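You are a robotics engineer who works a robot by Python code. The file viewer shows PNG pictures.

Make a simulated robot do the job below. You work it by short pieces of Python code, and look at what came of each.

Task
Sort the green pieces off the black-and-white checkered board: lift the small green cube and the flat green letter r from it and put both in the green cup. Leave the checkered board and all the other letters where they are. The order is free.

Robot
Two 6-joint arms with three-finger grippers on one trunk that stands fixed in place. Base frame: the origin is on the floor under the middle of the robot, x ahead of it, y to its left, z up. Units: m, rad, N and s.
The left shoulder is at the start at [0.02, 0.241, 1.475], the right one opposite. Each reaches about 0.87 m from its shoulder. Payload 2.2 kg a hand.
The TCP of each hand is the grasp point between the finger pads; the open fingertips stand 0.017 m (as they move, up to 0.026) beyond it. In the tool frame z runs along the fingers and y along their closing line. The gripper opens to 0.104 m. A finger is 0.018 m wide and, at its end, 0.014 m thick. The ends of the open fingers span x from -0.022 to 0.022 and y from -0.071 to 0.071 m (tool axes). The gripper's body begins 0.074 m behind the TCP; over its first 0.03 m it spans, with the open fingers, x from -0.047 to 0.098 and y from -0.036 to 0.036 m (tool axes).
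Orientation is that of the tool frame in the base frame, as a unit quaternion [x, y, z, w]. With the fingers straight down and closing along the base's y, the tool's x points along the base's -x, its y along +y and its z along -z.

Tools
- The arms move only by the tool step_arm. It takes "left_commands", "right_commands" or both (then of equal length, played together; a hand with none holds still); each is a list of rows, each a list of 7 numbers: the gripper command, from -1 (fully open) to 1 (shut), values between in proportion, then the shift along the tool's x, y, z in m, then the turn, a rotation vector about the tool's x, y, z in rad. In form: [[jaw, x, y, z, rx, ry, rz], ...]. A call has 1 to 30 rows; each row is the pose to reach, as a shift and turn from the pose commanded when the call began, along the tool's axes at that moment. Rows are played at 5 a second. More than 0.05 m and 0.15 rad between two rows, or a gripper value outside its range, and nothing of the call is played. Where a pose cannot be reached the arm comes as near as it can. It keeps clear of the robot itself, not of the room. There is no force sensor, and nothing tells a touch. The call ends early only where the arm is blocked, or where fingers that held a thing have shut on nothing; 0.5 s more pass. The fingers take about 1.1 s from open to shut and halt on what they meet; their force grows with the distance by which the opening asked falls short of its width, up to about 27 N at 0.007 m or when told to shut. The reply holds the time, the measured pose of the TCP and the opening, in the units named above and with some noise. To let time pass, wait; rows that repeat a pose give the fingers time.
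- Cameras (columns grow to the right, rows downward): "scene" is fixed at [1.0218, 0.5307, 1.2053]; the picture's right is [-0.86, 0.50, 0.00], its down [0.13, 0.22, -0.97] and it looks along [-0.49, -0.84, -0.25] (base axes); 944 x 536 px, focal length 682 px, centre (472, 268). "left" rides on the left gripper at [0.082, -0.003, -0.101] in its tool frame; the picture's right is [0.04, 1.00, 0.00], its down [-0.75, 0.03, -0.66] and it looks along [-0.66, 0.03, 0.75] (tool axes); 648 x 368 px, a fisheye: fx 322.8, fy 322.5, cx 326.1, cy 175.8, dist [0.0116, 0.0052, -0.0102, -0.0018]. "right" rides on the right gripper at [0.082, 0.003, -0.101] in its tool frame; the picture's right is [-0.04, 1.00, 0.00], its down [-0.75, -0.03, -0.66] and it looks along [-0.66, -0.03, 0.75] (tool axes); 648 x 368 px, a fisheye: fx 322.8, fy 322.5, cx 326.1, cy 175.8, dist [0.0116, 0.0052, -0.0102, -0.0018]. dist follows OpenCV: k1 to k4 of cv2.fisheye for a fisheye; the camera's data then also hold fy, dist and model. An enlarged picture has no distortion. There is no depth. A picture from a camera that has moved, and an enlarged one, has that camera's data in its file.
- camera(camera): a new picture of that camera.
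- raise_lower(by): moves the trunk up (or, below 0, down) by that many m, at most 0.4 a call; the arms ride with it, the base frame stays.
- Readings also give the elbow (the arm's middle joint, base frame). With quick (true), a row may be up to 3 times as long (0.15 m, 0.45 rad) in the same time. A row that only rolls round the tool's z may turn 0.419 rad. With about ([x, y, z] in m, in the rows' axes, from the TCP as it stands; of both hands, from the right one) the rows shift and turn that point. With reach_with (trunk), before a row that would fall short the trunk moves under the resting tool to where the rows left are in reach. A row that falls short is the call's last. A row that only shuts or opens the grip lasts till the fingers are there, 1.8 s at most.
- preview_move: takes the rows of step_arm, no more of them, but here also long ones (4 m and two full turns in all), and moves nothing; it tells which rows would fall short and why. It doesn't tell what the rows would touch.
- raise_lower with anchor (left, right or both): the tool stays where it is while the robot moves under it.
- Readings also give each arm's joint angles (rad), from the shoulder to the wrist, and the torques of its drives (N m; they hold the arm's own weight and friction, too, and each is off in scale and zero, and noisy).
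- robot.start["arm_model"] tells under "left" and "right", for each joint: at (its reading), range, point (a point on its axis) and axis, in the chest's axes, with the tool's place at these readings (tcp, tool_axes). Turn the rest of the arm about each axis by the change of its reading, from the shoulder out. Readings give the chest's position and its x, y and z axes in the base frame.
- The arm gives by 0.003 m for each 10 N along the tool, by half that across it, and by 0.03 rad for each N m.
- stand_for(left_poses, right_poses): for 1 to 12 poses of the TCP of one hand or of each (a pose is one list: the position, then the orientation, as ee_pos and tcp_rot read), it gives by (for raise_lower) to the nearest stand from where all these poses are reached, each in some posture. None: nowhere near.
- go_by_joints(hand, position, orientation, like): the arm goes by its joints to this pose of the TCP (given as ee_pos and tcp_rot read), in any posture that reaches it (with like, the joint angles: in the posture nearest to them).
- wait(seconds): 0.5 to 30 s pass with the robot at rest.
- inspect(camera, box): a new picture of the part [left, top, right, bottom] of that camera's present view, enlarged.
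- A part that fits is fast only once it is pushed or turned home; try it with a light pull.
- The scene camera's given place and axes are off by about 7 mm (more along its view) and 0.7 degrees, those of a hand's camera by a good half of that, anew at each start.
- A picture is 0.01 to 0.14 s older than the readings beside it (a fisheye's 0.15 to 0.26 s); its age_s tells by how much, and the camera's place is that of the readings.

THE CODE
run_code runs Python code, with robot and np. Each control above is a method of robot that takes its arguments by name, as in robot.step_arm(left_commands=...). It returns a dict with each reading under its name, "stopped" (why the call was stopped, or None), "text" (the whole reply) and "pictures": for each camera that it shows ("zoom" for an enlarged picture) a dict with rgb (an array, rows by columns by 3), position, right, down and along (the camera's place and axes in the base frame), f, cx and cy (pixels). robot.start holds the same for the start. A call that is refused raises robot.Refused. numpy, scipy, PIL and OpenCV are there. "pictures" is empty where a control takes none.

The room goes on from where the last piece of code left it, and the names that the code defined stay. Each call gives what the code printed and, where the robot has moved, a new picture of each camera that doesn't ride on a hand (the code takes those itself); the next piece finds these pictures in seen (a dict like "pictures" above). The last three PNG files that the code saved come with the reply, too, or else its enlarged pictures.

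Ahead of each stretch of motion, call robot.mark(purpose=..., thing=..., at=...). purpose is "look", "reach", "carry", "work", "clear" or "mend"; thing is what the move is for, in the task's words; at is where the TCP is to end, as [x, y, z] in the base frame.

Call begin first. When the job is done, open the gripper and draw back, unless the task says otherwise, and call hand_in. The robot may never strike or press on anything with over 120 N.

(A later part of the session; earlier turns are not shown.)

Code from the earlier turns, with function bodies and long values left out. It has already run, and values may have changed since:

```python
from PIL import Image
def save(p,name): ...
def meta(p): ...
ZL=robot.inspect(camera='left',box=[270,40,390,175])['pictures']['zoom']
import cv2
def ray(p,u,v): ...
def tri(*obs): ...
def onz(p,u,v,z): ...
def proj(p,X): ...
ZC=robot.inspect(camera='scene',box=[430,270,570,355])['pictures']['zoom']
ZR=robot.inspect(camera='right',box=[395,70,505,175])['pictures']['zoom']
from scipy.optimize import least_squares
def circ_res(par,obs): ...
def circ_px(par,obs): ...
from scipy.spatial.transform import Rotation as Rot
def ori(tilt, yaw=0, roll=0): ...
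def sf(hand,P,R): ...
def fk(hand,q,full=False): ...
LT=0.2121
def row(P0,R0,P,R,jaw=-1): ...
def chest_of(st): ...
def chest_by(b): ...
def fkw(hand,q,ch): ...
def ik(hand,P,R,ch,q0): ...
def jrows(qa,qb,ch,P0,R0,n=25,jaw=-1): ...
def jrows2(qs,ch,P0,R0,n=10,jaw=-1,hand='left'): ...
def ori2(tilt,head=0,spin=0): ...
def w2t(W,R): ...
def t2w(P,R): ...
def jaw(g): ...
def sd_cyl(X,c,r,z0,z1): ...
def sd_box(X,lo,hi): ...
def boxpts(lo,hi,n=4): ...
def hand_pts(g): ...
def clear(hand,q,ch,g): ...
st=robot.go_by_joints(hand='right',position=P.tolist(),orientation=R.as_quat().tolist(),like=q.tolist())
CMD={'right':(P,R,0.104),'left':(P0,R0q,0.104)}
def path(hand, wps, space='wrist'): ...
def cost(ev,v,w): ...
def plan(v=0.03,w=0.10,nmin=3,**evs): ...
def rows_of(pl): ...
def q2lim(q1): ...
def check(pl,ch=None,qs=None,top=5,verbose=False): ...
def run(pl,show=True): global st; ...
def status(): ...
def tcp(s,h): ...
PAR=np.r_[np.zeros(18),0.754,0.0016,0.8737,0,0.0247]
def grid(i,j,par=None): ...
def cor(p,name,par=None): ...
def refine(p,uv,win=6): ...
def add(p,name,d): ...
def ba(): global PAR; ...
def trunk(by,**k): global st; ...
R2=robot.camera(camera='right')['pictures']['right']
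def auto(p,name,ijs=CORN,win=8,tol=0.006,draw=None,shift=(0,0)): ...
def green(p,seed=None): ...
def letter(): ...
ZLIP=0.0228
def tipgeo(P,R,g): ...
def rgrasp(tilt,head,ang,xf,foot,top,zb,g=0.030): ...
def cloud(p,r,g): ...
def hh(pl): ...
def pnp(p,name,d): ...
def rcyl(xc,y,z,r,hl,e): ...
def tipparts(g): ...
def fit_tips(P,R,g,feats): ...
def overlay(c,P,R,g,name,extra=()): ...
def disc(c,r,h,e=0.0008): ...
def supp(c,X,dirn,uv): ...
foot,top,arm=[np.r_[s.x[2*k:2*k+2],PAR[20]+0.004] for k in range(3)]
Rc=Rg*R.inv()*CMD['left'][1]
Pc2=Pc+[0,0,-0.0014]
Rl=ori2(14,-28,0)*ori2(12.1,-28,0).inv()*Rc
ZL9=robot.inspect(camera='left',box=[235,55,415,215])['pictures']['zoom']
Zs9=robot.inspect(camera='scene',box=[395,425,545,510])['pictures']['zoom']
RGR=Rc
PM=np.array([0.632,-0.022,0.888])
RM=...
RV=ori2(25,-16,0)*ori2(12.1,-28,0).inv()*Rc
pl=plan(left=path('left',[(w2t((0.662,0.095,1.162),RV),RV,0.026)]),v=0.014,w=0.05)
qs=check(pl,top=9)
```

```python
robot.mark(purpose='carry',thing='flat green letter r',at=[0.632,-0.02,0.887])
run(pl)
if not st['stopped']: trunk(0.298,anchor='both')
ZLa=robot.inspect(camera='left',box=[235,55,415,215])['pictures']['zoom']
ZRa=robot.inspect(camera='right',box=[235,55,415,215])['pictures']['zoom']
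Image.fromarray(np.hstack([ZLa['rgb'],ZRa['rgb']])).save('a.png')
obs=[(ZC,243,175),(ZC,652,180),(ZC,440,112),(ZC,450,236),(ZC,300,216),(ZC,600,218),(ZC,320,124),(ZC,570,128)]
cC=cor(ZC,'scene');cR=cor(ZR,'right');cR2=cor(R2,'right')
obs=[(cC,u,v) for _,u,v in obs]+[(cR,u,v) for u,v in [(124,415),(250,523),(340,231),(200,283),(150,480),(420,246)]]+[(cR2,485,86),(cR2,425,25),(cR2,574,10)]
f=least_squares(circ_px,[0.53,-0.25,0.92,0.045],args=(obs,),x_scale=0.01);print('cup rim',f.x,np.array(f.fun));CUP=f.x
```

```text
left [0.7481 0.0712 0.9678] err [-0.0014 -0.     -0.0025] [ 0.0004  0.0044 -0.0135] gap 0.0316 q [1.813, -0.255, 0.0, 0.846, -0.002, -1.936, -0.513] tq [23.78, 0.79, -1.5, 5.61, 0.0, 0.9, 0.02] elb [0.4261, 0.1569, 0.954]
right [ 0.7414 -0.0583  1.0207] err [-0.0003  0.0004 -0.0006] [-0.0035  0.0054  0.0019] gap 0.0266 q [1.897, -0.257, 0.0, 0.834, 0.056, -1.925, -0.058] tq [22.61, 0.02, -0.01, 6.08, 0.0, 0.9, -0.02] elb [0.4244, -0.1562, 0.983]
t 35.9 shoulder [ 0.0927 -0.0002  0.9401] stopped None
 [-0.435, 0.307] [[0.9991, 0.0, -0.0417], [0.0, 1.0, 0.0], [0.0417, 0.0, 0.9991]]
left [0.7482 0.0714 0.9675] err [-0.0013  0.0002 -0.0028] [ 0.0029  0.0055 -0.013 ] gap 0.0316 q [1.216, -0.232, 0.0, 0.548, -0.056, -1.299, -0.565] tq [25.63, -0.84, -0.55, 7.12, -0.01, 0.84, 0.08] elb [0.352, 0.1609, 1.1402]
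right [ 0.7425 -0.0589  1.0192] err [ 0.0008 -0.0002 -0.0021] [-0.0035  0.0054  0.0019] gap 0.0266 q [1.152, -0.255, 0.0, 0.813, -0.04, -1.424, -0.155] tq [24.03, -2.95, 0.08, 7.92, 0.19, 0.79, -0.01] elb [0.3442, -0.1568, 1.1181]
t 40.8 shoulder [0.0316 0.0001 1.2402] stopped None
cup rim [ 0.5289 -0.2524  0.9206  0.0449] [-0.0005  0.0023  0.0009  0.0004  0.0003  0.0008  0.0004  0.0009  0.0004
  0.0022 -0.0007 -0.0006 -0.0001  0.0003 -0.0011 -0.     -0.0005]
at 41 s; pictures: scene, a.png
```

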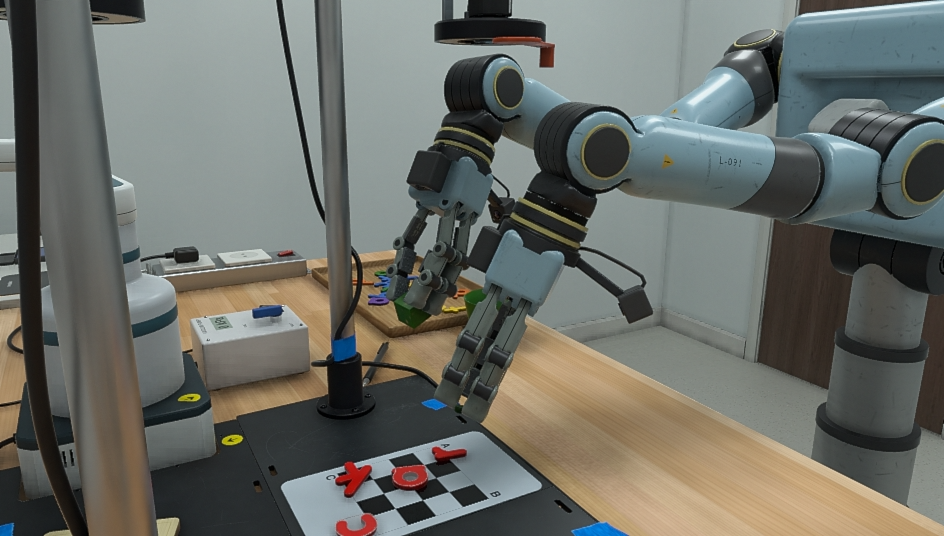

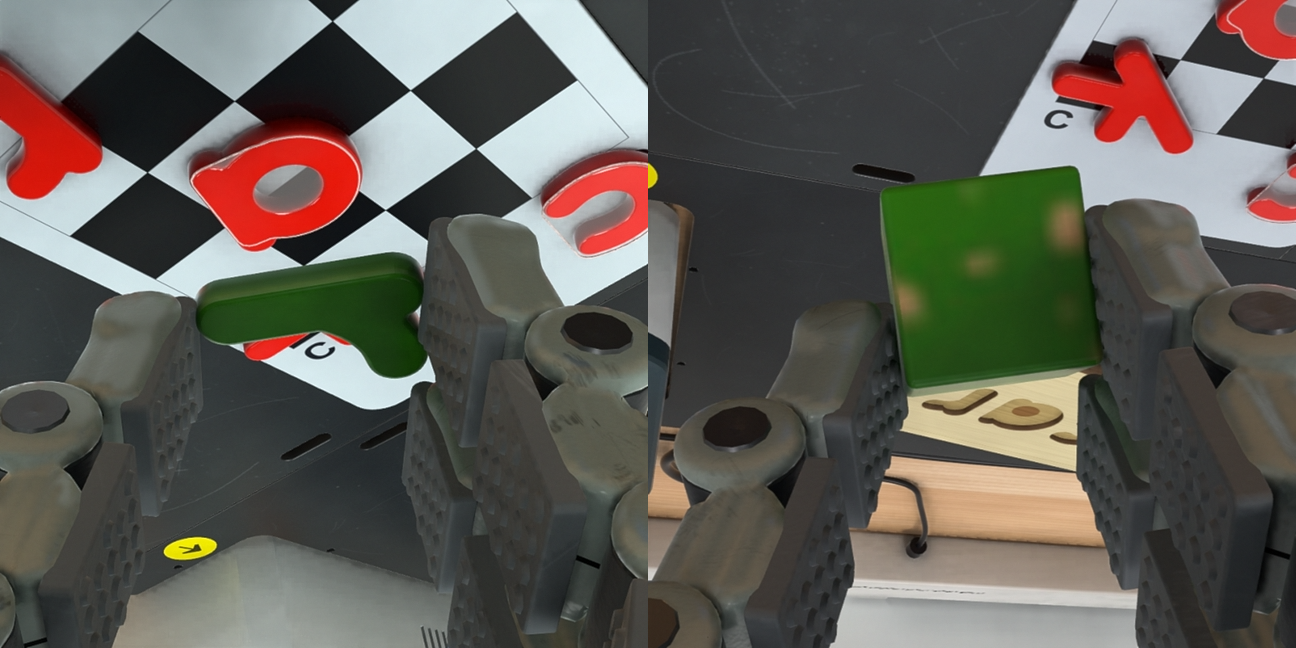

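```python
RK=ori(25,3);PK=np.array([CUP[0],CUP[1],0.912])-RK.apply([0.007,0.002,0.022]);print(PK)
RM=Rot.from_euler('z',-66,degrees=True)*RGR;PM=w2t((0.6355,0.028,1.098),RM);print(PM)
pl=plan(right=path('right',[(np.array([0.66,-0.125,1.01]),ori(25,14),0.016),(PK+[0.015,0.014,0.056],RK,0.016),(PK+[-0.004,0,0.032],RK,0.016)],space='tcp'),
        left=path('left',[(PM+[0.003,0,0.016],RM,0.026)]),v=0.028,w=0.09)
qs=check(pl,top=6);print(robot.preview_move(**rows_of(pl))['text'],hh(pl))
check({'left':[(PM,RM,0.04)],'right':[(PK,RK,0.04)]},qs=qs)
print(robot.preview_move(**rows_of({'left':pl['left']+[(PM,RM,0.026)],'right':pl['right']+[(PK,RK,0.016)]}))['text'])
```

```text
[ 0.5261 -0.2546  0.9349]
[ 0.6338 -0.0173  0.8908]
right 18 rows; ik err 0.0018; q4 min 0.85; q6 min -2.01; q2 margin 0.075 end [ 0.4671  0.0768  0.      1.9956  0.1083 -1.9834 -0.003 ]
    [('tips-cup', 0.012), ('fing-pole', 0.02), ('body-pole', 0.032), ('tips-pole', 0.034), ('fing-cup', 0.044), ('wrist-ring', 0.049)]
left 18 rows; ik err 0.0000; q4 min 0.48; q6 min -1.57; q2 margin -0.000 end [ 1.1636 -0.3409  0.      0.4782  0.0621 -1.5656 -1.5966]
    [('tips-board', 0.008), ('tips-table', 0.013), ('wrist-pivot', 0.013), ('fore-pivot', 0.018), ('tips-letters', 0.031), ('wrist-cap', 0.031)]
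every row is in reach [0.0348 0.0353 0.0369 0.0408 0.0473 0.0556 0.0653 0.0764 0.0888 0.1022
 0.1164 0.1312 0.1464 0.1614 0.1724 0.1776 0.1806 0.1816]
left 1 rows; ik err 0.0000; q4 min 0.47; q6 min -1.54; q2 margin -0.002 end [ 1.1429 -0.3402  0.      0.4675  0.0563 -1.5356 -1.6022]
    [('tips-table', -0.003), ('tips-board', 0.005), ('fing-board', 0.024), ('fing-table', 0.031), ('fing-letters', 0.053)]
right 1 rows; ik err 0.0000; q4 min 1.95; q6 min -1.89; q2 margin 0.247 end [ 0.4143  0.0727  0.      1.9514  0.0999 -1.8869 -0.0116]
    [('tips-cup', -0.02), ('fing-cup', 0.012), ('tips-table', 0.04), ('body-cup', 0.069), ('fing-table', 0.072)]
every row is in reach
at 41 s; pictures: scene
```

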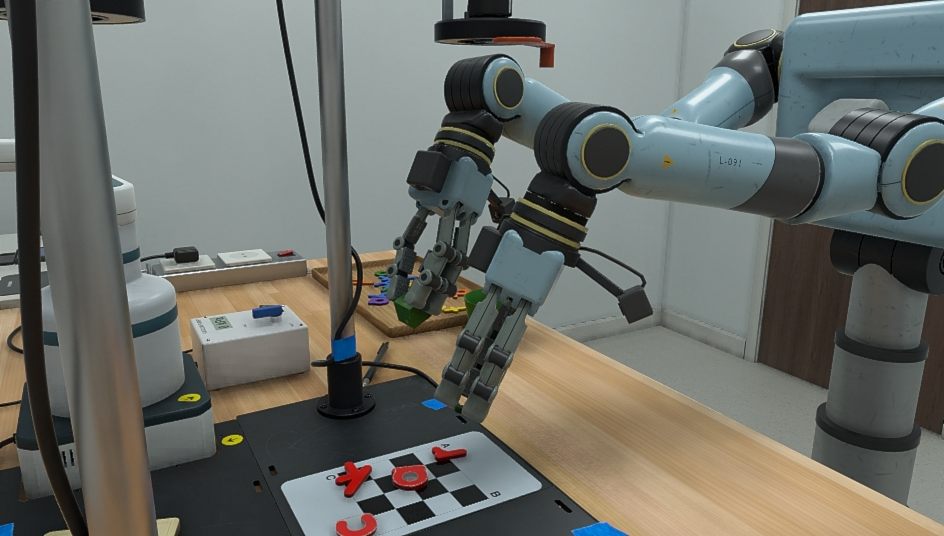

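```python
RK=ori(28,3);PK=np.array([CUP[0],CUP[1],0.912])-RK.apply([0.006,0.002,0.021]);print(PK)
PM=w2t((0.637,0.029,1.098),RM)
RMi=Rot.from_euler('z',-48,degrees=True)*ori2(15,-25,0)*ori2(12.1,-28,0).inv()*RGR
pl=plan(right=path('right',[(np.array([0.66,-0.125,1.01]),ori(27,14),0.016),(PK+[0.015,0.014,0.054],RK,0.016),(PK+[-0.003,0,0.032],RK,0.016)],space='tcp'),
        left=path('left',[(w2t((0.645,0.045,1.135),RMi),RMi,0.026),(PM+[0.003,0,0.016],RM,0.026)]),v=0.028,w=0.09)
qs=check(pl,top=6);t=robot.preview_move(**rows_of(pl))['text'];print(t,hh(pl).min())
if t.startswith('every'):
    robot.mark(purpose='carry',thing='small green cube and flat green letter r',at=PK.tolist())
    run(pl)
    Rb=robot.camera(camera='right')['pictures']['right'];Lb=robot.camera(camera='left')['pictures']['left']
    Image.fromarray(np.vstack([Lb['rgb'],Rb['rgb']])).save('a.png')
    ZLb=robot.inspect(camera='left',box=[215,10,475,240])['pictures']['zoom'];save(ZLb,'b.png')
    Zsb=robot.inspect(camera='scene',box=[400,365,640,500])['pictures']['zoom'];save(Zsb,'c.png')
```

```text
[ 0.5245 -0.2547  0.9334]
right 18 rows; ik err 0.0000; q4 min 0.85; q6 min -1.96; q2 margin 0.069 end [ 0.4306  0.0829  0.      2.0296  0.1145 -1.9281  0.0023]
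    [('tips-cup', 0.01), ('fing-pole', 0.02), ('body-pole', 0.032), ('tips-pole', 0.034), ('fing-cup', 0.041), ('wrist-ring', 0.049)]
left 18 rows; ik err 0.0000; q4 min 0.46; q6 min -1.56; q2 margin 0.004 end [ 1.1759 -0.3378  0.      0.4554  0.0672 -1.5544 -1.5983]
    [('tips-board', 0.009), ('wrist-pivot', 0.012), ('tips-table', 0.013), ('fore-pivot', 0.017), ('wrist-cap', 0.031), ('wrist-ring', 0.034)]
every row is in reach 0.034732396735059554
left [ 0.6362 -0.0152  0.9047] err [-0.0021  0.0011 -0.0021] [ 0.0008  0.0056 -0.0083] gap 0.0316 q [1.171, -0.335, 0.0, 0.463, 0.07, -1.566, -1.609] tq [23.74, -2.66, -1.47, 7.05, 0.39, 0.27, 0.16] elb [0.3374, 0.1302, 1.1289]
right [ 0.5217 -0.2539  0.9654] err [0.0002 0.0008 0.    ] [0.0004 0.0036 0.0035] gap 0.0266 q [0.435, 0.079, 0.0, 2.03, 0.112, -1.934, 0.0] tq [14.85, 0.96, -0.09, 5.92, -0.07, 0.79, -0.03] elb [0.1906, -0.2661, 0.9322]
t 44.9 shoulder [0.0314 0.     1.2403] stopped None
at 45 s; pictures: scene, a.png, b.png, c.png
```

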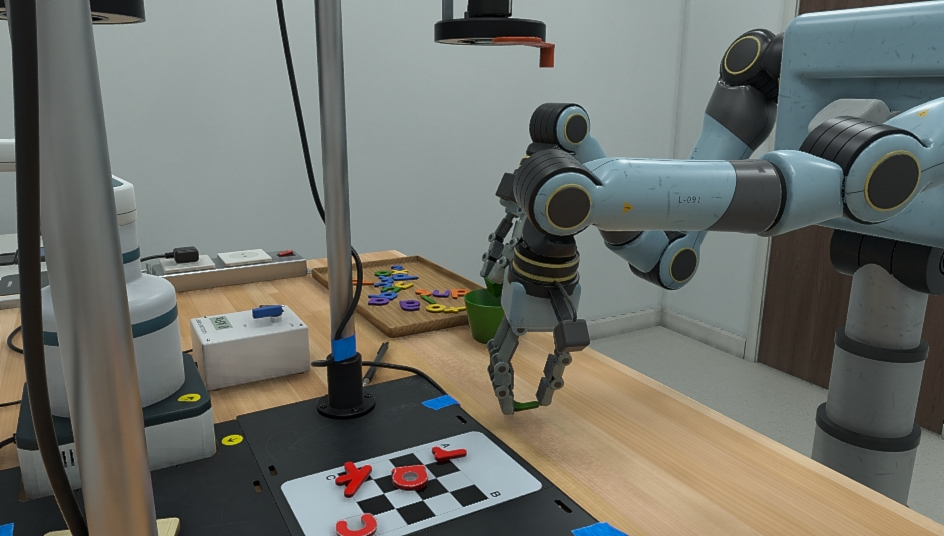

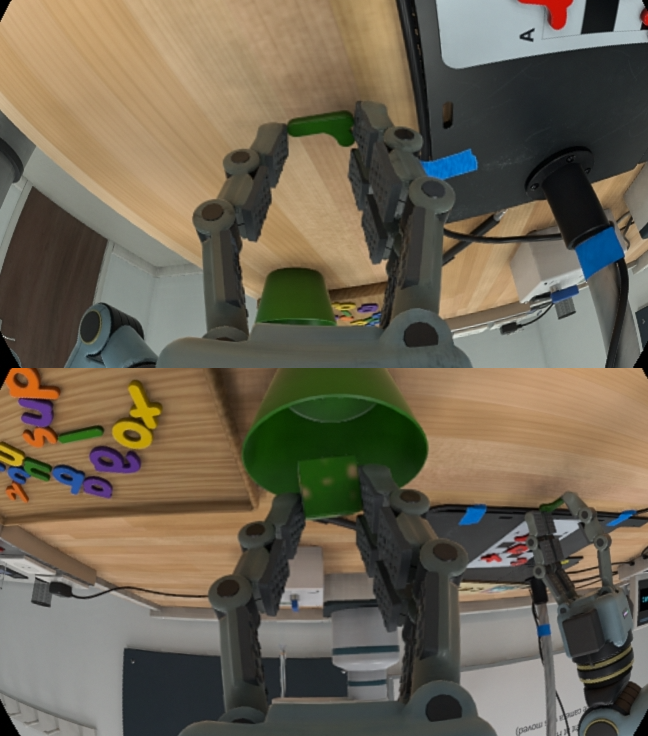

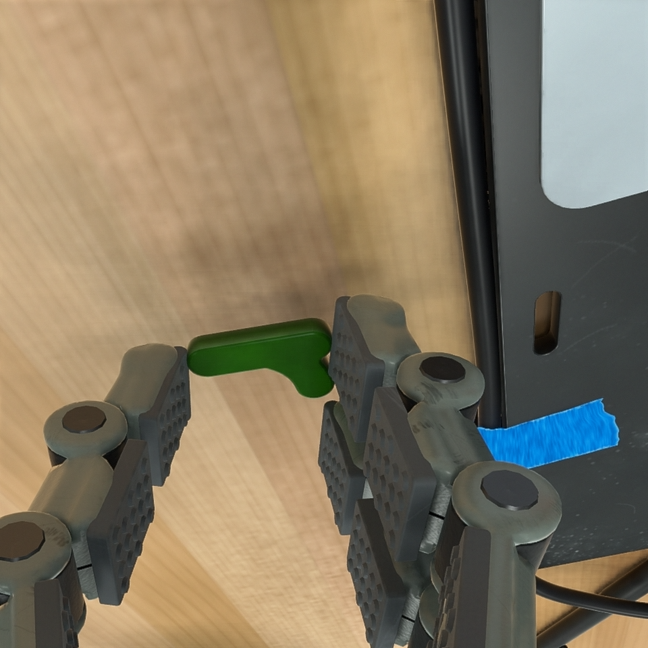

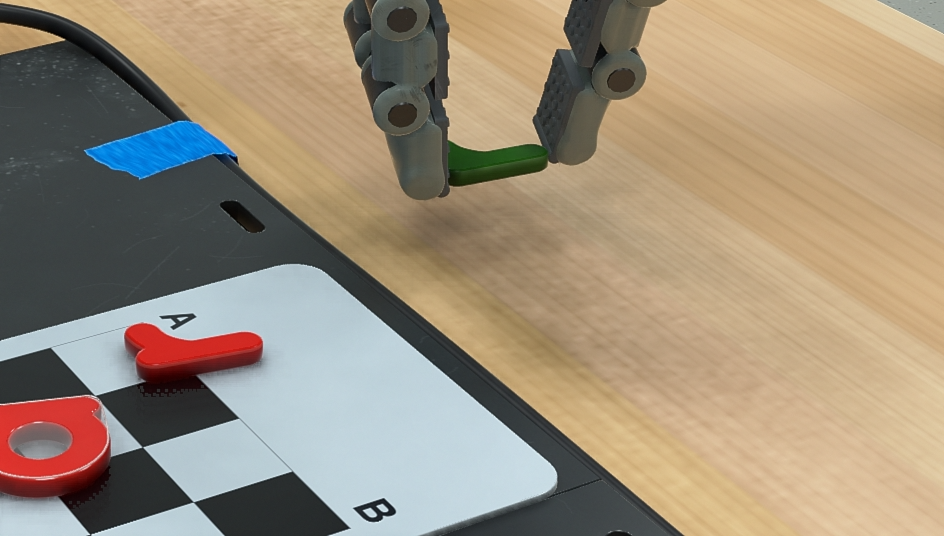

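```python
from scipy.ndimage import map_coordinates, gaussian_filter
def samp(c,X,chan=2):
    D=X-c['position'];dep=D@c['along'];u=c['cx']+c['f']*(D@c['right'])/dep;v=c['cy']+c['f']*(D@c['down'])/dep
    return map_coordinates(gaussian_filter(c['rgb'][...,chan].astype(float),1.0),[v,u],order=1,mode='nearest')
def sweep(c1,c2,xr,yr,zs,hp=12):
    xs,ys=np.meshgrid(np.arange(*xr,0.0004),np.arange(*yr,0.0004));o=[]
    for z in zs:
        X=np.stack([xs,ys,0*xs+z],-1);a=np.log(samp(c1,X)+5);b=np.log(samp(c2,X)+5);a-=gaussian_filter(a,hp);b-=gaussian_filter(b,hp)
        a=gaussian_filter(a,(4,0.7));b=gaussian_filter(b,(4,0.7));o.append(np.corrcoef(a.ravel(),b.ravel())[0,1])
    i=int(np.argmax(o));return round(zs[i],4),round(o[i],2)
cLb=cor(ZLb,'left');cSb=cor(Zsb,'scene');zs=np.arange(0.85,0.885,0.0004)
print('table',sweep(cLb,cSb,(0.60,0.665),(0.01,0.045),zs),sweep(cLb,cSb,(0.565,0.61),(-0.005,0.04),zs),sweep(cLb,cSb,(0.64,0.67),(0.0,0.045),zs))
print('board',sweep(cLb,cSb,(0.694,0.72),(-0.014,0.02),zs))
print('letter foot',tri((cLb,205,362),(cSb,535,150)))
P,R=tcp(st,'left');print('model foot',P+R.apply([0.0064,-0.0108,0.023]),'tips',tipgeo(P,R,0.0316))
ZRb=robot.inspect(camera='right',box=[230,0,440,150])['pictures']['zoom'];c=cor(ZRb,'right');im=ZRb['rgb'].copy()
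for a in np.linspace(0,2*np.pi,60): cv2.circle(im,tuple(int(v) for v in proj(c,CUP[:3]+CUP[3]*np.array([np.cos(a),np.sin(a),0]))),2,(255,0,0),-1)
Image.fromarray(im).save('a.png')
```

```text
table (np.float64(0.8604), np.float64(0.7)) (np.float64(0.8628), np.float64(0.31)) (np.float64(0.86), np.float64(0.82))
board (np.float64(0.8688), np.float64(0.53))
letter foot (array([ 0.6276, -0.0052,  0.8853]), np.float64(0.0024360457640659585))
model foot [ 0.6278 -0.0107  0.8803] tips [0.8766 0.885  0.8766 0.8797]
at 45 s; pictures: a.png
```

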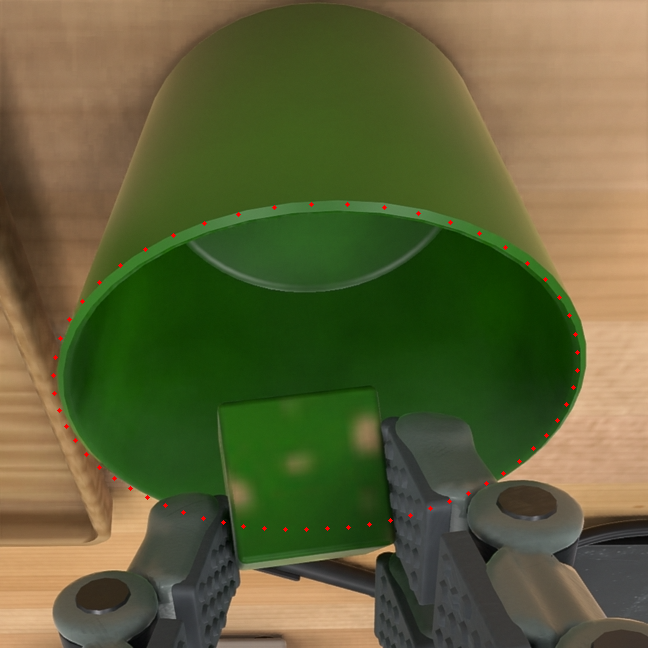

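```python
PM2=CMD['left'][0]+[-0.003,0,-0.0135];PK2=PK+[0,0.0007,0]
pl=plan(left=path('left',[(PM2,RM,0.026)],space='tcp'),right=path('right',[(PK2,RK,0.016)],space='tcp'),v=0.01)
pl['left']+=[(PM2,RM,0.039)];pl['right']+=[(PK2,RK,0.038)]
t=robot.preview_move(**rows_of(pl))['text'];print(t)
if t.startswith('every'):
    robot.mark(purpose='carry',thing='small green cube and flat green letter r',at=PK2.tolist())
    run(pl)
    ZLc=robot.inspect(camera='left',box=[235,55,415,215])['pictures']['zoom']
    ZRc=robot.inspect(camera='right',box=[215,20,455,230])['pictures']['zoom']
    Image.fromarray(np.hstack([ZLc['rgb'],ZRc['rgb']])).save('a.png')
    Zsc=robot.inspect(camera='scene',box=[480,390,580,446])['pictures']['zoom'];save(Zsc,'b.png')
```

```text
every row is in reach
left [ 0.6326 -0.0157  0.8932] err [-0.0027  0.0006 -0.0001] [ 0.0008  0.0056 -0.0083] gap 0.0386 q [1.145, -0.337, 0.0, 0.475, 0.061, -1.552, -1.613] tq [23.37, -2.8, -1.26, 6.57, 0.4, 0.23, 0.05] elb [0.3372, 0.1283, 1.1227]
right [ 0.5243 -0.253   0.9338] err [-0.0002  0.001   0.0004] [0.0004 0.0036 0.0035] gap 0.0379 q [0.379, 0.072, 0.0, 1.988, 0.098, -1.84, -0.01] tq [13.76, 0.25, -0.24, 6.75, 0.06, 0.83, -0.02] elb [0.1705, -0.2651, 0.9259]
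t 46.4 shoulder [0.0313 0.     1.2403] stopped None
at 46 s; pictures: scene, a.png, b.png
```

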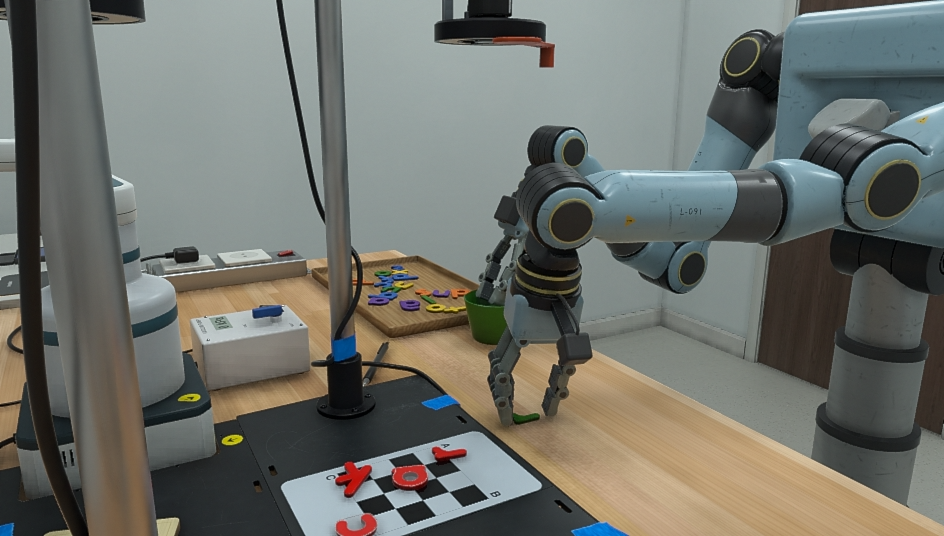

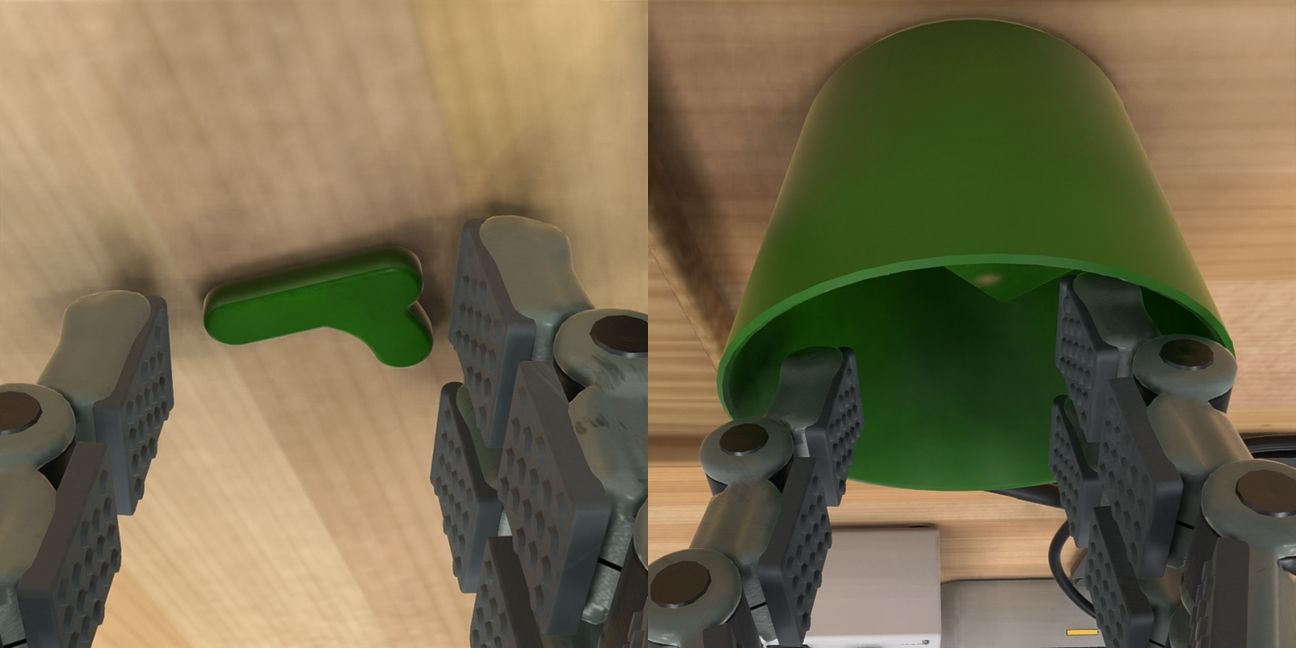

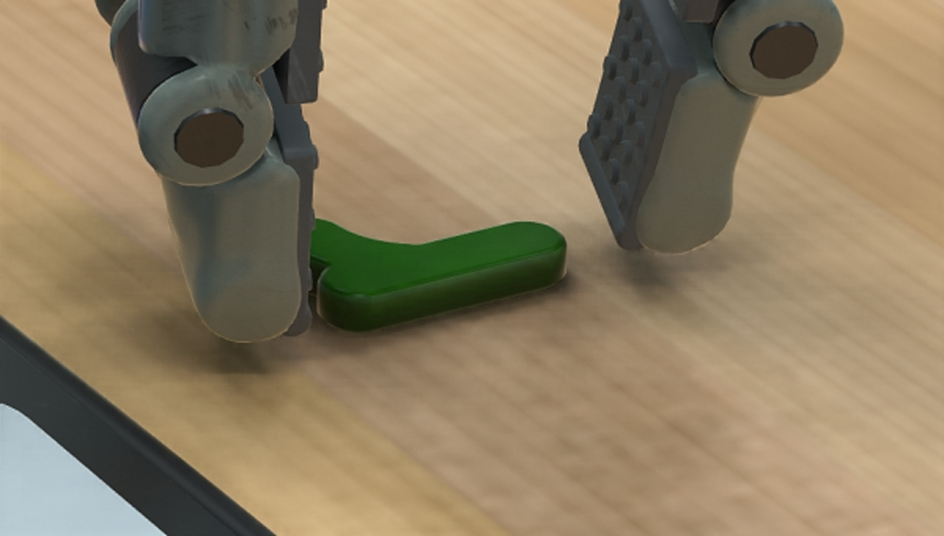

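```python
P,R=tcp(st,'left');c=cor(Zsc,'scene');ZT=0.863
print([P+R.apply(x) for x in [(0.006,-0.0102,0.025),(0.0115,0.011,0.025)]])
f2,t2=onz(c,528,238,ZT+0.005),onz(c,361,277,ZT+0.005);print(f2,t2)
cc=cor(ZLc,'left');a_,b_=onz(cc,236,318,ZT+0.003),onz(cc,388,289,ZT+0.003);print(a_,b_)
u=(t2-f2)+(b_-a_);ang2=np.degrees(np.arctan2(u[1],u[0]));print(ang2)
G2=(f2+P+R.apply((0.006,-0.0102,0.025)))/2
ch=chest_of(st);qr=np.array([1.15,-0.33,0,0.45,0,-1.5,0])
for lean in [(3,95),(3.5,110),(4,115),(4.5,120),(4.5,110),(5,115)]:
    R2g=ori2(*lean,ang2);P2g=np.r_[G2[:2],ZT+0.0035]-R2g.apply([0,0,ZLIP]);q,e=ik('right',P2g,R2g,ch,qr);print(lean,P2g,q,round(e,4),q[1]-q2lim(q[0]),tipgeo(P2g,R2g,0.009)-ZT)
```

```text
[array([ 0.6246, -0.0122,  0.867 ]), array([ 0.6464, -0.014 ,  0.867 ])]
[ 0.6241 -0.0132  0.868 ] [ 0.6459 -0.0144  0.868 ]
[ 0.6212 -0.0097  0.866 ] [ 0.6422 -0.0114  0.866 ]
-4.062631229764364
(3, 95) [ 0.6244 -0.0139  0.8893] [ 1.0672 -0.3562  0.      0.6161 -0.1309 -1.6582  0.3658] 0.0 -0.029142625471682393 [ 0.0014  0.0011  0.     -0.0001]
(3.5, 110) [ 0.6248 -0.014   0.8893] [ 1.0927 -0.3499  0.      0.5693 -0.11   -1.6495  0.3695] 0.0 -0.018930653894178417 [ 0.0018  0.0008  0.0001 -0.0003]
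(4, 115) [ 0.625  -0.0141  0.8892] [ 1.1055 -0.3457  0.      0.546  -0.0959 -1.6446  0.3702] 0.0 -0.012855068545415682 [ 0.002   0.0006  0.0001 -0.0004]
(4.5, 120) [ 0.6252 -0.0142  0.8892] [ 1.1223 -0.3415  0.      0.5147 -0.0814 -1.6371  0.3715] 0.0 -0.006417318040162101 [ 0.0023  0.0005  0.0001 -0.0005]
(4.5, 110) [ 0.6249 -0.0144  0.8892] [ 1.0942 -0.3433  0.      0.5679 -0.0889 -1.6499  0.3655] 0.0 -0.012064849725047344 [ 0.0021  0.0008 -0.     -0.0005]
(5, 115) [ 0.6252 -0.0145  0.8892] [ 1.1102 -0.3389  0.      0.5382 -0.074  -1.6432  0.3667] 0.0 -0.005392761522268641 [ 0.0024  0.0007 -0.     -0.0007]
at 46 s; pictures: none, as the robot has not moved
```

```python
for lean in [(4.6,133),(4.8,136),(5,135)]:
    R2g=ori2(*lean,ang2);P2g=np.r_[G2[:2],ZT+0.0035]-R2g.apply([0,0,ZLIP]);q,e=ik('right',P2g,R2g,ch,qr);print(lean,P2g,q,round(e,4),q[1]-q2lim(q[0]),tipgeo(P2g,R2g,0.009)-ZT)
Rp=ori2(14,-60,-100)
pl=plan(left=path('left',[(PM2+[0,0.003,0.03],RM,0.042),(np.array([0.622,0.06,0.955]),RM,0.07),(np.array([0.59,0.21,0.975]),Rp,0.104)],space='tcp'),
        right=path('right',[(PK2+[-0.004,0,0.04],RK,0.038),(np.array([0.565,-0.17,0.982]),ori2(18,15,0),0.03),(P2g+[-0.004,-0.022,0.045],ori2(4.5,110,ang2),0.022),(P2g+[0,0,0.016],R2g,0.02)],space='tcp'),v=0.026,w=0.09)
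qs=check(pl,top=6);t=robot.preview_move(**rows_of(pl))['text'];print(t,hh(pl).min())
print([ (p-PK2).round(3) for p,_,_ in pl['right'][:7]])
if t.startswith('every') and hh(pl).min()>0.04:
    robot.mark(purpose='reach',thing='flat green letter r',at=P2g.tolist())
    run(pl)
    ZRd=robot.inspect(camera='right',box=[245,55,405,200])['pictures']['zoom'];save(ZRd,'a.png')
    Zsd=robot.inspect(camera='scene',box=[480,376,590,438])['pictures']['zoom'];save(Zsd,'b.png')
```

```text
(4.6, 133) [ 0.6256 -0.014   0.8892] [ 1.1671 -0.3395  0.      0.429  -0.071  -1.6116  0.3804] 0.0 0.0013895227314229541 [ 0.0025  0.0001  0.0004 -0.0005]
(4.8, 136) [ 0.6257 -0.014   0.8892] [ 1.1843 -0.338   0.      0.3959 -0.0638 -1.6003  0.3826] 0.0 0.005230113928735292 [ 0.0026 -0.0001  0.0004 -0.0005]
(5, 135) [ 0.6257 -0.0141  0.8892] [ 1.1852 -0.3365  0.      0.3943 -0.0592 -1.5997  0.3815] 0.0 0.006787838722775996 [ 0.0026 -0.0001  0.0004 -0.0006]
left 17 rows; ik err 0.0161; q4 min 0.46; q6 min -2.01; q2 margin -0.004 end [ 0.7899  0.0426  0.      1.4468  0.2963 -2.0071 -1.6162]
    [('tips-table', 0.002), ('tips-board', 0.004), ('wrist-pivot', 0.023), ('fore-pivot', 0.028), ('fing-board', 0.03), ('fing-table', 0.036)]
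right 17 rows; ik err 0.0072; q4 min 0.47; q6 min -2.01; q2 margin -0.003 end [ 1.1705 -0.341   0.      0.4724 -0.0657 -1.664   0.3795]
    [('tips-cup', -0.019), ('fing-cup', 0.012), ('tips-table', 0.014), ('tips-board', 0.033), ('fing-table', 0.049), ('fing-board', 0.05)]
left hand would fall short: row 3, 11, 12, 13, 14, 15, 16, 17 (row 3: the arm would meet the robot's body; short by 0.008 m and 0.0 rad; the last pose is in reach with the trunk moved by 0.05 m; with reach_with the robot looks for a place from which the rows are in reach)
right hand would fall short: row 6, 7, 8, 9, 10 (row 6: joint 5 at its end (1 is at the shoulder); short by 0.016 m and 0.035 rad; no clear posture reaches the last pose from here; with reach_with the robot looks for a place from which the rows are in reach) 0.13423709129316247
[array([-0.001,  0.   ,  0.003]), array([-0.002,  0.   ,  0.013]), array([-0.003,  0.   ,  0.029]), array([0.001, 0.009, 0.044]), array([0.013, 0.031, 0.047]), array([0.025, 0.053, 0.048]), array([0.036, 0.075, 0.049])]
at 46 s; pictures: scene
```

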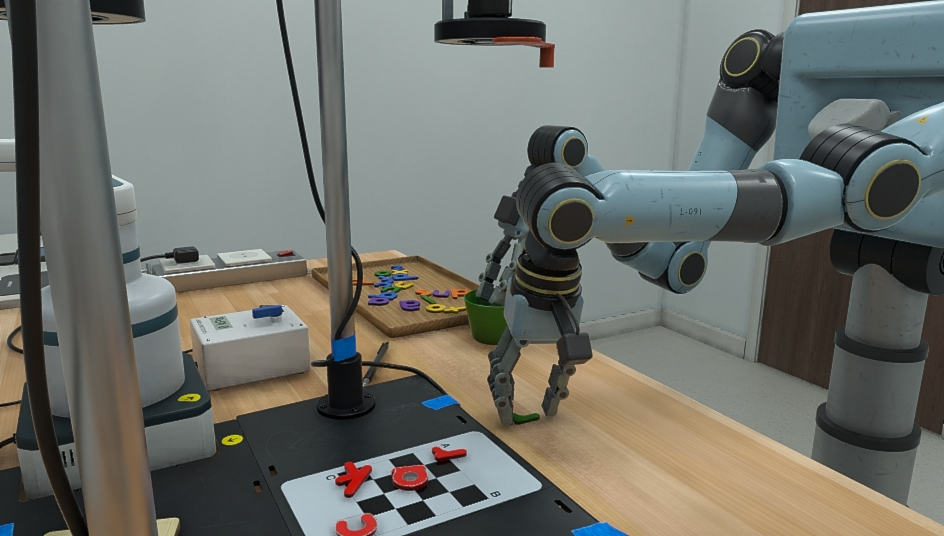

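```python
pl=plan(left=path('left',[(PM2+[0.005,0.007,0.03],RM,0.042),(np.array([0.645,0.06,0.95]),RM,0.07),(np.array([0.645,0.18,0.965]),RM,0.104)],space='tcp'),
        right=path('right',[(PK2+[-0.002,0,0.038],RK,0.038),(np.array([0.595,-0.17,0.977]),ori2(20,12,0),0.03),(P2g+[0.002,-0.022,0.045],ori2(4.5,110,ang2),0.022),(P2g+[0.003,0,0.016],R2g,0.02)],space='tcp'),v=0.026,w=0.09)
qs=check(pl,top=6);t=robot.preview_move(**rows_of(pl))['text'];print(t,hh(pl).min())
print([ (p-PK2).round(3) for p,_,_ in pl['right'][:7]])
if t.startswith('every') and hh(pl).min()>0.04:
    robot.mark(purpose='reach',thing='flat green letter r',at=P2g.tolist())
    run(pl)
    ZRd=robot.inspect(camera='right',box=[245,55,405,200])['pictures']['zoom'];save(ZRd,'a.png')
    Zsd=robot.inspect(camera='scene',box=[480,376,590,438])['pictures']['zoom'];save(Zsd,'b.png')
```

```text
left 17 rows; ik err 0.0000; q4 min 0.45; q6 min -1.93; q2 margin 0.002 end [ 1.0634 -0.0286  0.      0.913   0.2144 -1.9305 -1.8027]
    [('tips-table', 0.001), ('tips-board', 0.003), ('wrist-pivot', 0.021), ('fore-pivot', 0.026), ('fing-board', 0.029), ('fing-table', 0.036)]
right 17 rows; ik err 0.0000; q4 min 0.41; q6 min -1.95; q2 margin 0.006 end [ 1.2052 -0.3371  0.      0.4064 -0.0534 -1.6308  0.3829]
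    [('tips-cup', -0.019), ('fing-cup', 0.012), ('tips-table', 0.014), ('tips-board', 0.03), ('fing-board', 0.048), ('fing-table', 0.049)]
every row is in reach 0.1106206587713345
[array([-0.   ,  0.   ,  0.003]), array([-0.001,  0.   ,  0.013]), array([-0.002,  0.   ,  0.029]), array([0.008, 0.009, 0.041]), array([0.026, 0.027, 0.042]), array([0.044, 0.046, 0.043]), array([0.06 , 0.066, 0.043])]
left [0.6446 0.1821 0.9643] err [-0.0004  0.0021 -0.0007] [-0.0041  0.002  -0.0095] gap 0.102 q [1.063, -0.024, 0.0, 0.906, 0.222, -1.925, -1.813] tq [23.8, 0.14, -1.5, 6.31, 0.23, 0.32, 0.06] elb [0.342, 0.2327, 1.0926]
right [ 0.6282 -0.0122  0.9057] err [-0.0005  0.0019  0.0005] [-0.0014  0.0023 -0.0011] gap 0.0221 q [1.21, -0.339, 0.0, 0.389, -0.052, -1.621, 0.386] tq [22.29, -3.53, -0.13, 7.37, 0.12, -0.12, -0.05] elb [0.3392, -0.1277, 1.1463]
t 50.3 shoulder [0.0311 0.0001 1.2427] stopped None
at 50 s; pictures: scene, a.png, b.png
```

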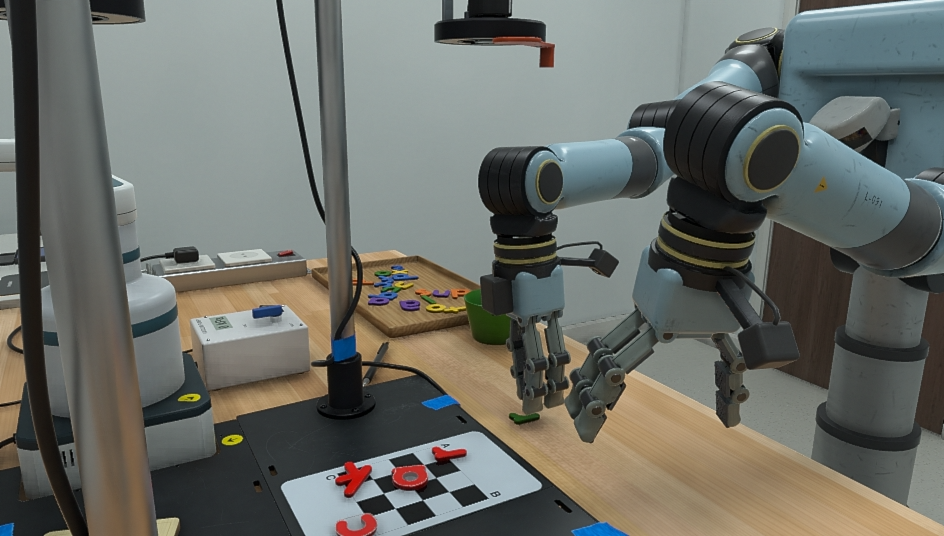

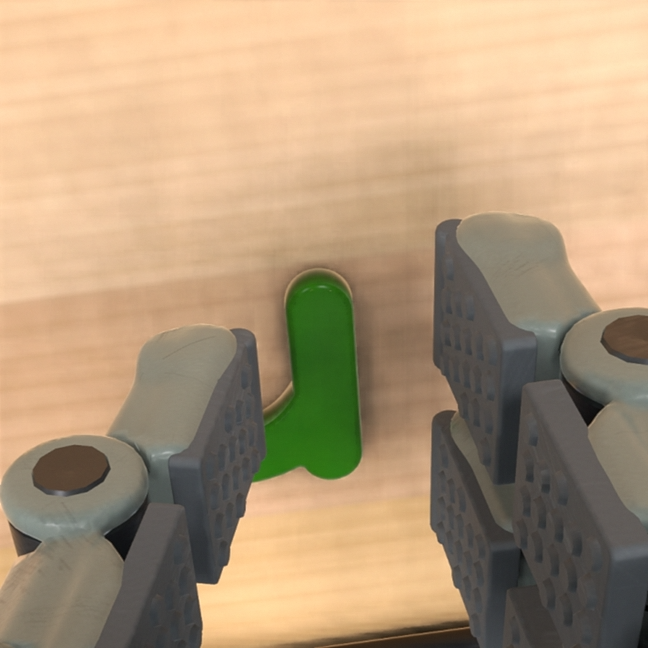

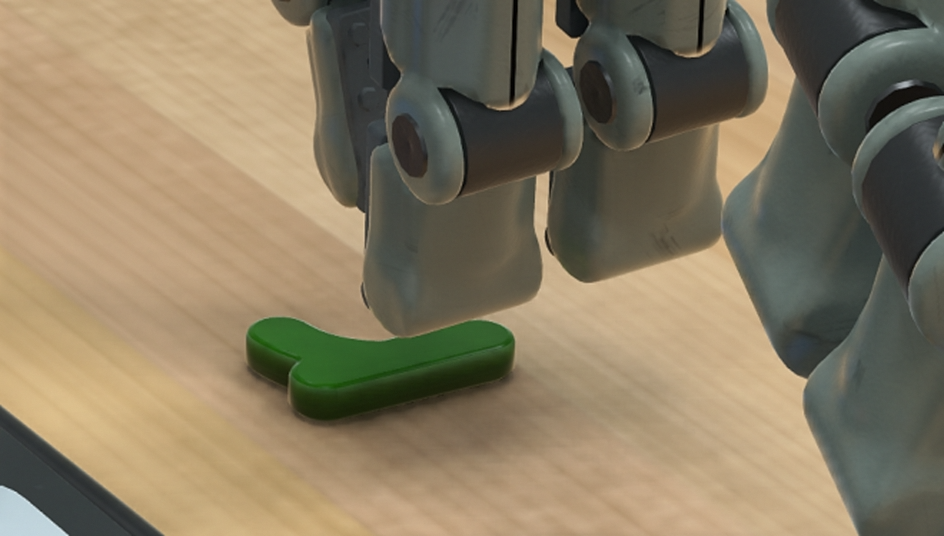

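```python
u0=(top-foot)[:2];a0=np.arctan2(u0[1],u0[0]);SH=[Rot.from_euler('z',-a0).apply(np.r_[(X-foot)[:2],0]) for X in (foot,top,arm)]
P,R=tcp(st,'right');g=st['right_finger_gap'];cS=cor(Zsd,'scene');cR0=cor(ZRd,'right')
lf=[('s',0,(1,0),(515,350)),('s',0,(0.2,0.98),(490,384)),('s',1,(0,1),(325,420)),('s',1,(-1,0),(288,385)),('s',2,(-1,0),(246,345)),('s',2,(0,-1),(280,317)),
    ('h',0,(-1,0),(286,305)),('h',0,(1,0),(353,305)),('h',0,(0,-1),(319,270)),('h',1,(0,1),(330,479)),('h',1,(1,0),(362,450))]
tf=[('s','Bsh',(0.26,0.97),(460,322)),('s','Ash',(0.26,0.97),(650,266)),('s','Bsh',(-1,0),(364,275)),('s','Bsh',(1,0),(542,265)),('s','Ash',(1,0),(722,212)),('s','Ash',(-1,0),(548,222)),
    ('h','Ash',(0,-1),(495,211)),('h','Alip',(0,-1),(450,219)),('h','Alip',(-1,0),(435,235)),('h','Tsh',(0,-1),(200,324)),('h','Tlip',(0,-1),(240,328)),('h','Tlip',(0.99,-0.12),(256,342)),('h','Blip',(0,-1),(445,411)),('h','Blip',(-1,0),(430,520))]
def fitboth(P,R,g,cS,cR0,lf,tf,x0):
    def f(x):
        cR=dict(cR0);cR['position']=cR0['position']+x[8:11];C={'s':cS,'h':cR};r=[]
        for n,k,d,uv in lf:
            c=np.r_[x[:2],0]+Rot.from_euler('z',x[3]).apply(SH[k]);r.append(supp(C[n],disc(c,0.0045,0.0049)+[0,0,x[2]-PAR[20]],d,uv))
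        T=tipparts(g+x[7])
        for n,k,d,uv in tf: r.append(supp(C[n],P+x[4:7]+R.apply(T[k]),d,uv))
        return np.r_[r,x[8:11]/0.003*0.2]
    s=least_squares(f,x0,x_scale=0.001);print('letter',s.x[:4],'tips',s.x[4:8],'cam',s.x[8:],np.round(s.fun,2));return s.x
xx=fitboth(P,R,g,cS,cR0,lf,tf,np.r_[G2[:2],ZT,np.radians(ang2),np.zeros(7)])
print('shell heights',tipgeo(P+xx[4:7],R,g)-xx[2]+0.0003,'lip mid rel foot',P+xx[4:7]+R.apply([0,0,ZLIP])-xx[:3],np.degrees(xx[3]))
```

```text
letter [ 0.6246 -0.0132  0.8635 -0.0556] tips [ 0.0003 -0.0007  0.0023 -0.002 ] cam [0.0011 0.0012 0.0007] [-0.35 -0.17  0.03  0.23  0.26  0.23  0.07  0.38  0.65 -0.13  0.22  0.19
  0.19 -0.76 -0.64 -0.28 -0.94 -0.21  0.37  0.43 -0.73 -0.08  0.03 -0.13
  0.16  0.07  0.08  0.05]
shell heights [0.0216 0.0188 0.0186 0.0176] lip mid rel foot [0.0024 0.0017 0.0218] -3.185037271651577
at 50 s; pictures: none, as the robot has not moved
```

```python
P3=CMD['right'][0]+[-0.002,-0.0012,-0.0171]
pl=plan(right=path('right',[(P3,R2g,0.016)],space='tcp'),v=0.005)
t=robot.preview_move(**rows_of(pl))['text'];print(t)
Pprev=P
if t.startswith('every'):
    run(pl)
    ZRe=robot.inspect(camera='right',box=[245,55,405,200])['pictures']['zoom'];save(ZRe,'a.png')
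    Zse=robot.inspect(camera='scene',box=[480,376,590,438])['pictures']['zoom']
    P,R=tcp(st,'right');g=st['right_finger_gap'];print(P-Pprev,tipgeo(P+xx[4:7],R,g)-xx[2]+0.0003)
    overlay(cor(Zse,'scene'),P+xx[4:7],R,g,'b.png')
```

```text
every row is in reach
left [0.6448 0.1809 0.9642] err [-0.0002  0.0009 -0.0008] [-0.0058  0.0008 -0.0094] gap 0.102 q [1.059, -0.024, 0.0, 0.909, 0.222, -1.925, -1.813] tq [23.6, 0.67, -1.25, 6.78, 0.32, 0.25, 0.03] elb [0.3411, 0.2355, 1.0899]
right [ 0.6263 -0.0146  0.8878] err [-0.0004  0.0007 -0.0003] [-0.0014  0.0043 -0.003 ] gap 0.0159 q [1.21, -0.333, 0.0, 0.337, -0.051, -1.569, 0.384] tq [22.55, -3.02, -0.2, 7.31, 0.24, -0.11, -0.03] elb [0.342, -0.1288, 1.1433]
t 51.8 shoulder [0.0314 0.0002 1.2424] stopped None
[-0.0019 -0.0024 -0.0179] [ 0.0036  0.0007  0.0009 -0.0001]
at 52 s; pictures: scene, a.png, b.png
```

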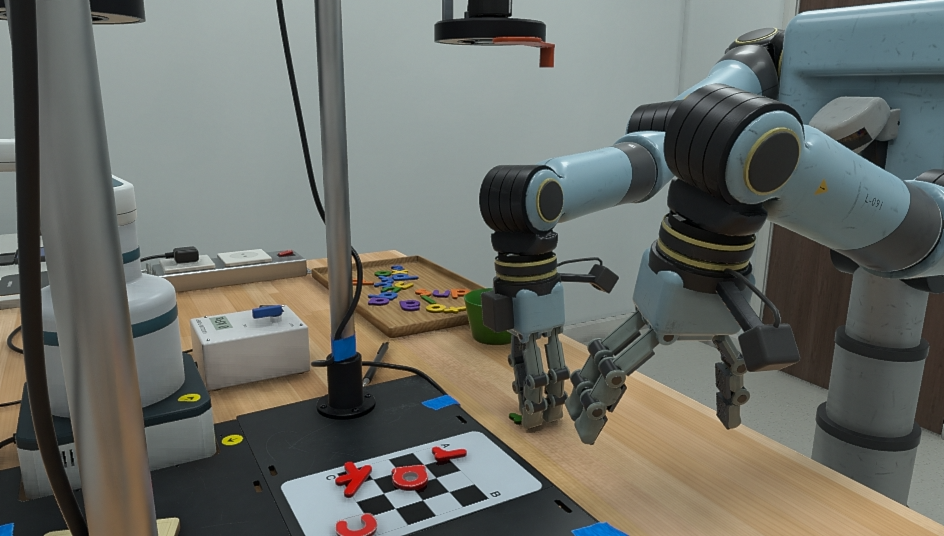

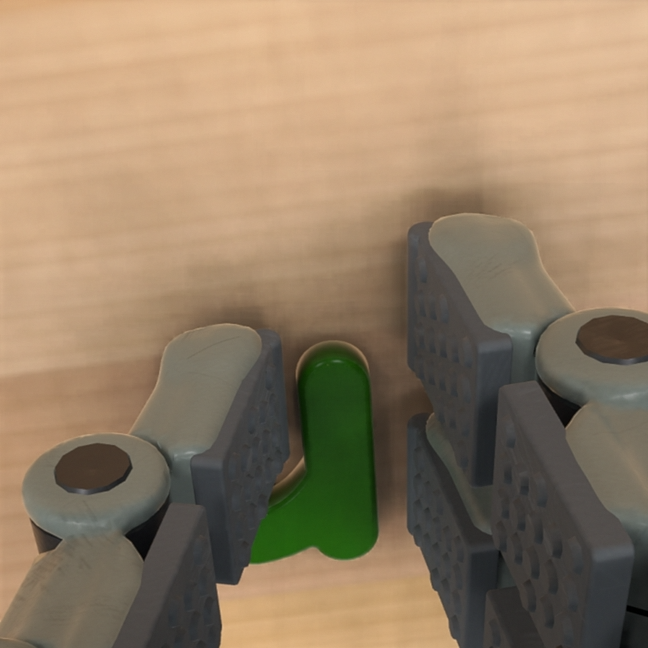

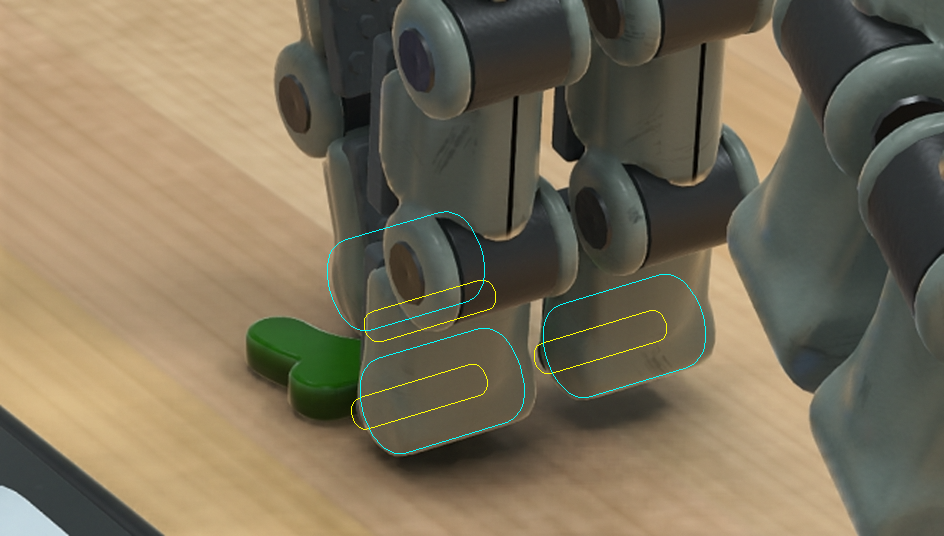

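```python
P4=P3+[0,0.0003,-0.0005]
run({'right':[(P4,R2g,0.016),(P4,R2g,0.003)]})
ZRf=robot.inspect(camera='right',box=[245,55,405,200])['pictures']['zoom'];save(ZRf,'a.png')
if st['right_finger_gap']>0.006:
    robot.mark(purpose='carry',thing='flat green letter r',at=PK2.tolist())
    pl=plan(right=path('right',[(P4+[0.003,-0.008,0.025],R2g,0.003)],space='tcp'),v=0.01)
    t=robot.preview_move(**rows_of(pl))['text'];print(t)
    if t.startswith('every'): run(pl)
    ZRg=robot.inspect(camera='right',box=[245,55,405,200])['pictures']['zoom'];save(ZRg,'b.png')
    Zsg=robot.inspect(camera='scene',box=[480,366,590,428])['pictures']['zoom'];save(Zsg,'c.png')
```

```text
left [0.6445 0.1809 0.9644] err [-0.0005  0.0009 -0.0006] [-0.0041  0.002  -0.0095] gap 0.102 q [1.059, -0.024, 0.0, 0.908, 0.222, -1.925, -1.813] tq [24.43, 0.48, -1.46, 6.77, 0.27, 0.23, 0.08] elb [0.3411, 0.2355, 1.0899]
right [ 0.6266 -0.0134  0.8883] err [-0.0001  0.0016  0.0007] [0.0006 0.0001 0.0008] gap 0.0029 q [1.215, -0.333, 0.0, 0.33, -0.045, -1.564, 0.382] tq [20.86, -3.04, -0.02, 6.14, -0.07, 0.23, 0.01] elb [0.3397, -0.1308, 1.1467]
t 52.9 shoulder [0.0309 0.0002 1.2424] stopped None
at 53 s; pictures: scene, a.png
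```

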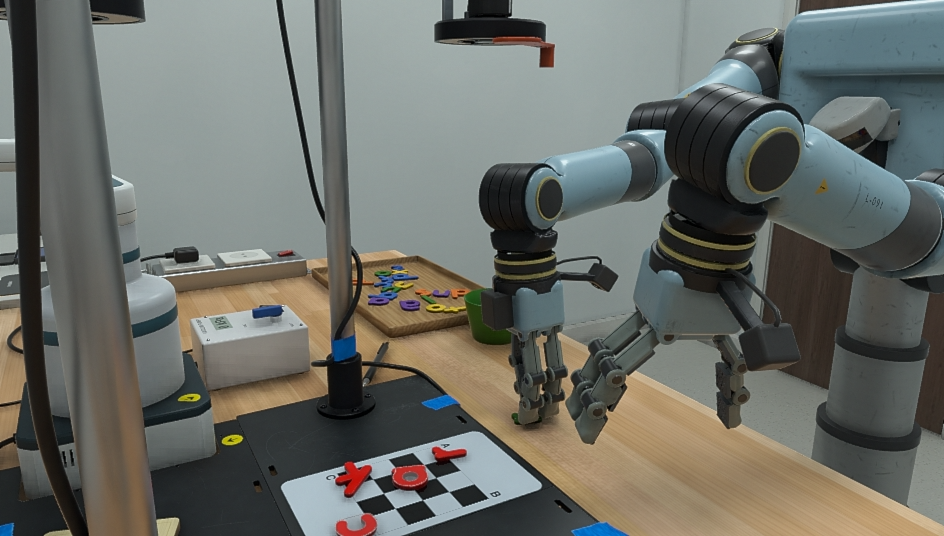

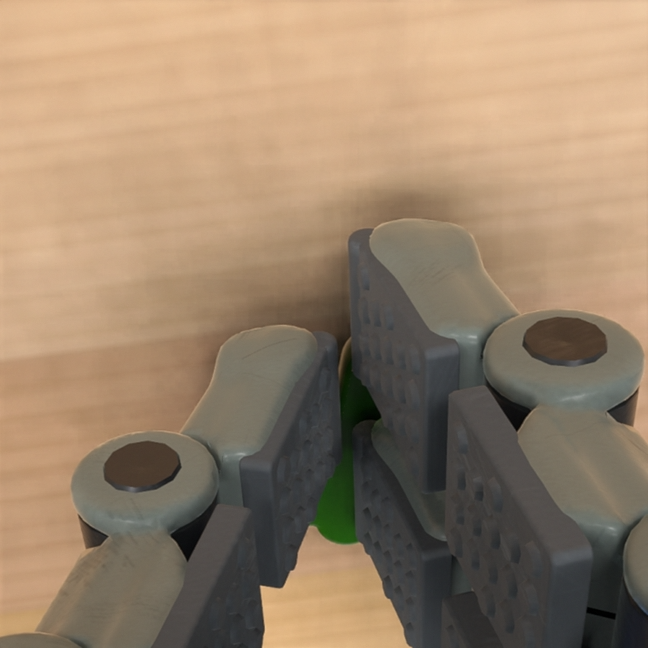

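```python
Zsf=robot.inspect(camera='scene',box=[500,395,570,435])['pictures']['zoom'];save(Zsf,'a.png')
Lf=robot.camera(camera='left')['pictures']['left'];save(Lf,'b.png')
uv=proj(cor(Lf,'left'),[0.635,-0.014,0.875]);print(uv)
ZLf=robot.inspect(camera='left',box=[int(uv[0]-45),int(uv[1]-45),int(uv[0]+45),int(uv[1]+45)])['pictures']['zoom'];Image.fromarray(ZLf['rgb'][::-1,::-1]).save('c.png')
```

```text
[367.2152 214.2666]
at 53 s; pictures: a.png, b.png, c.png
```

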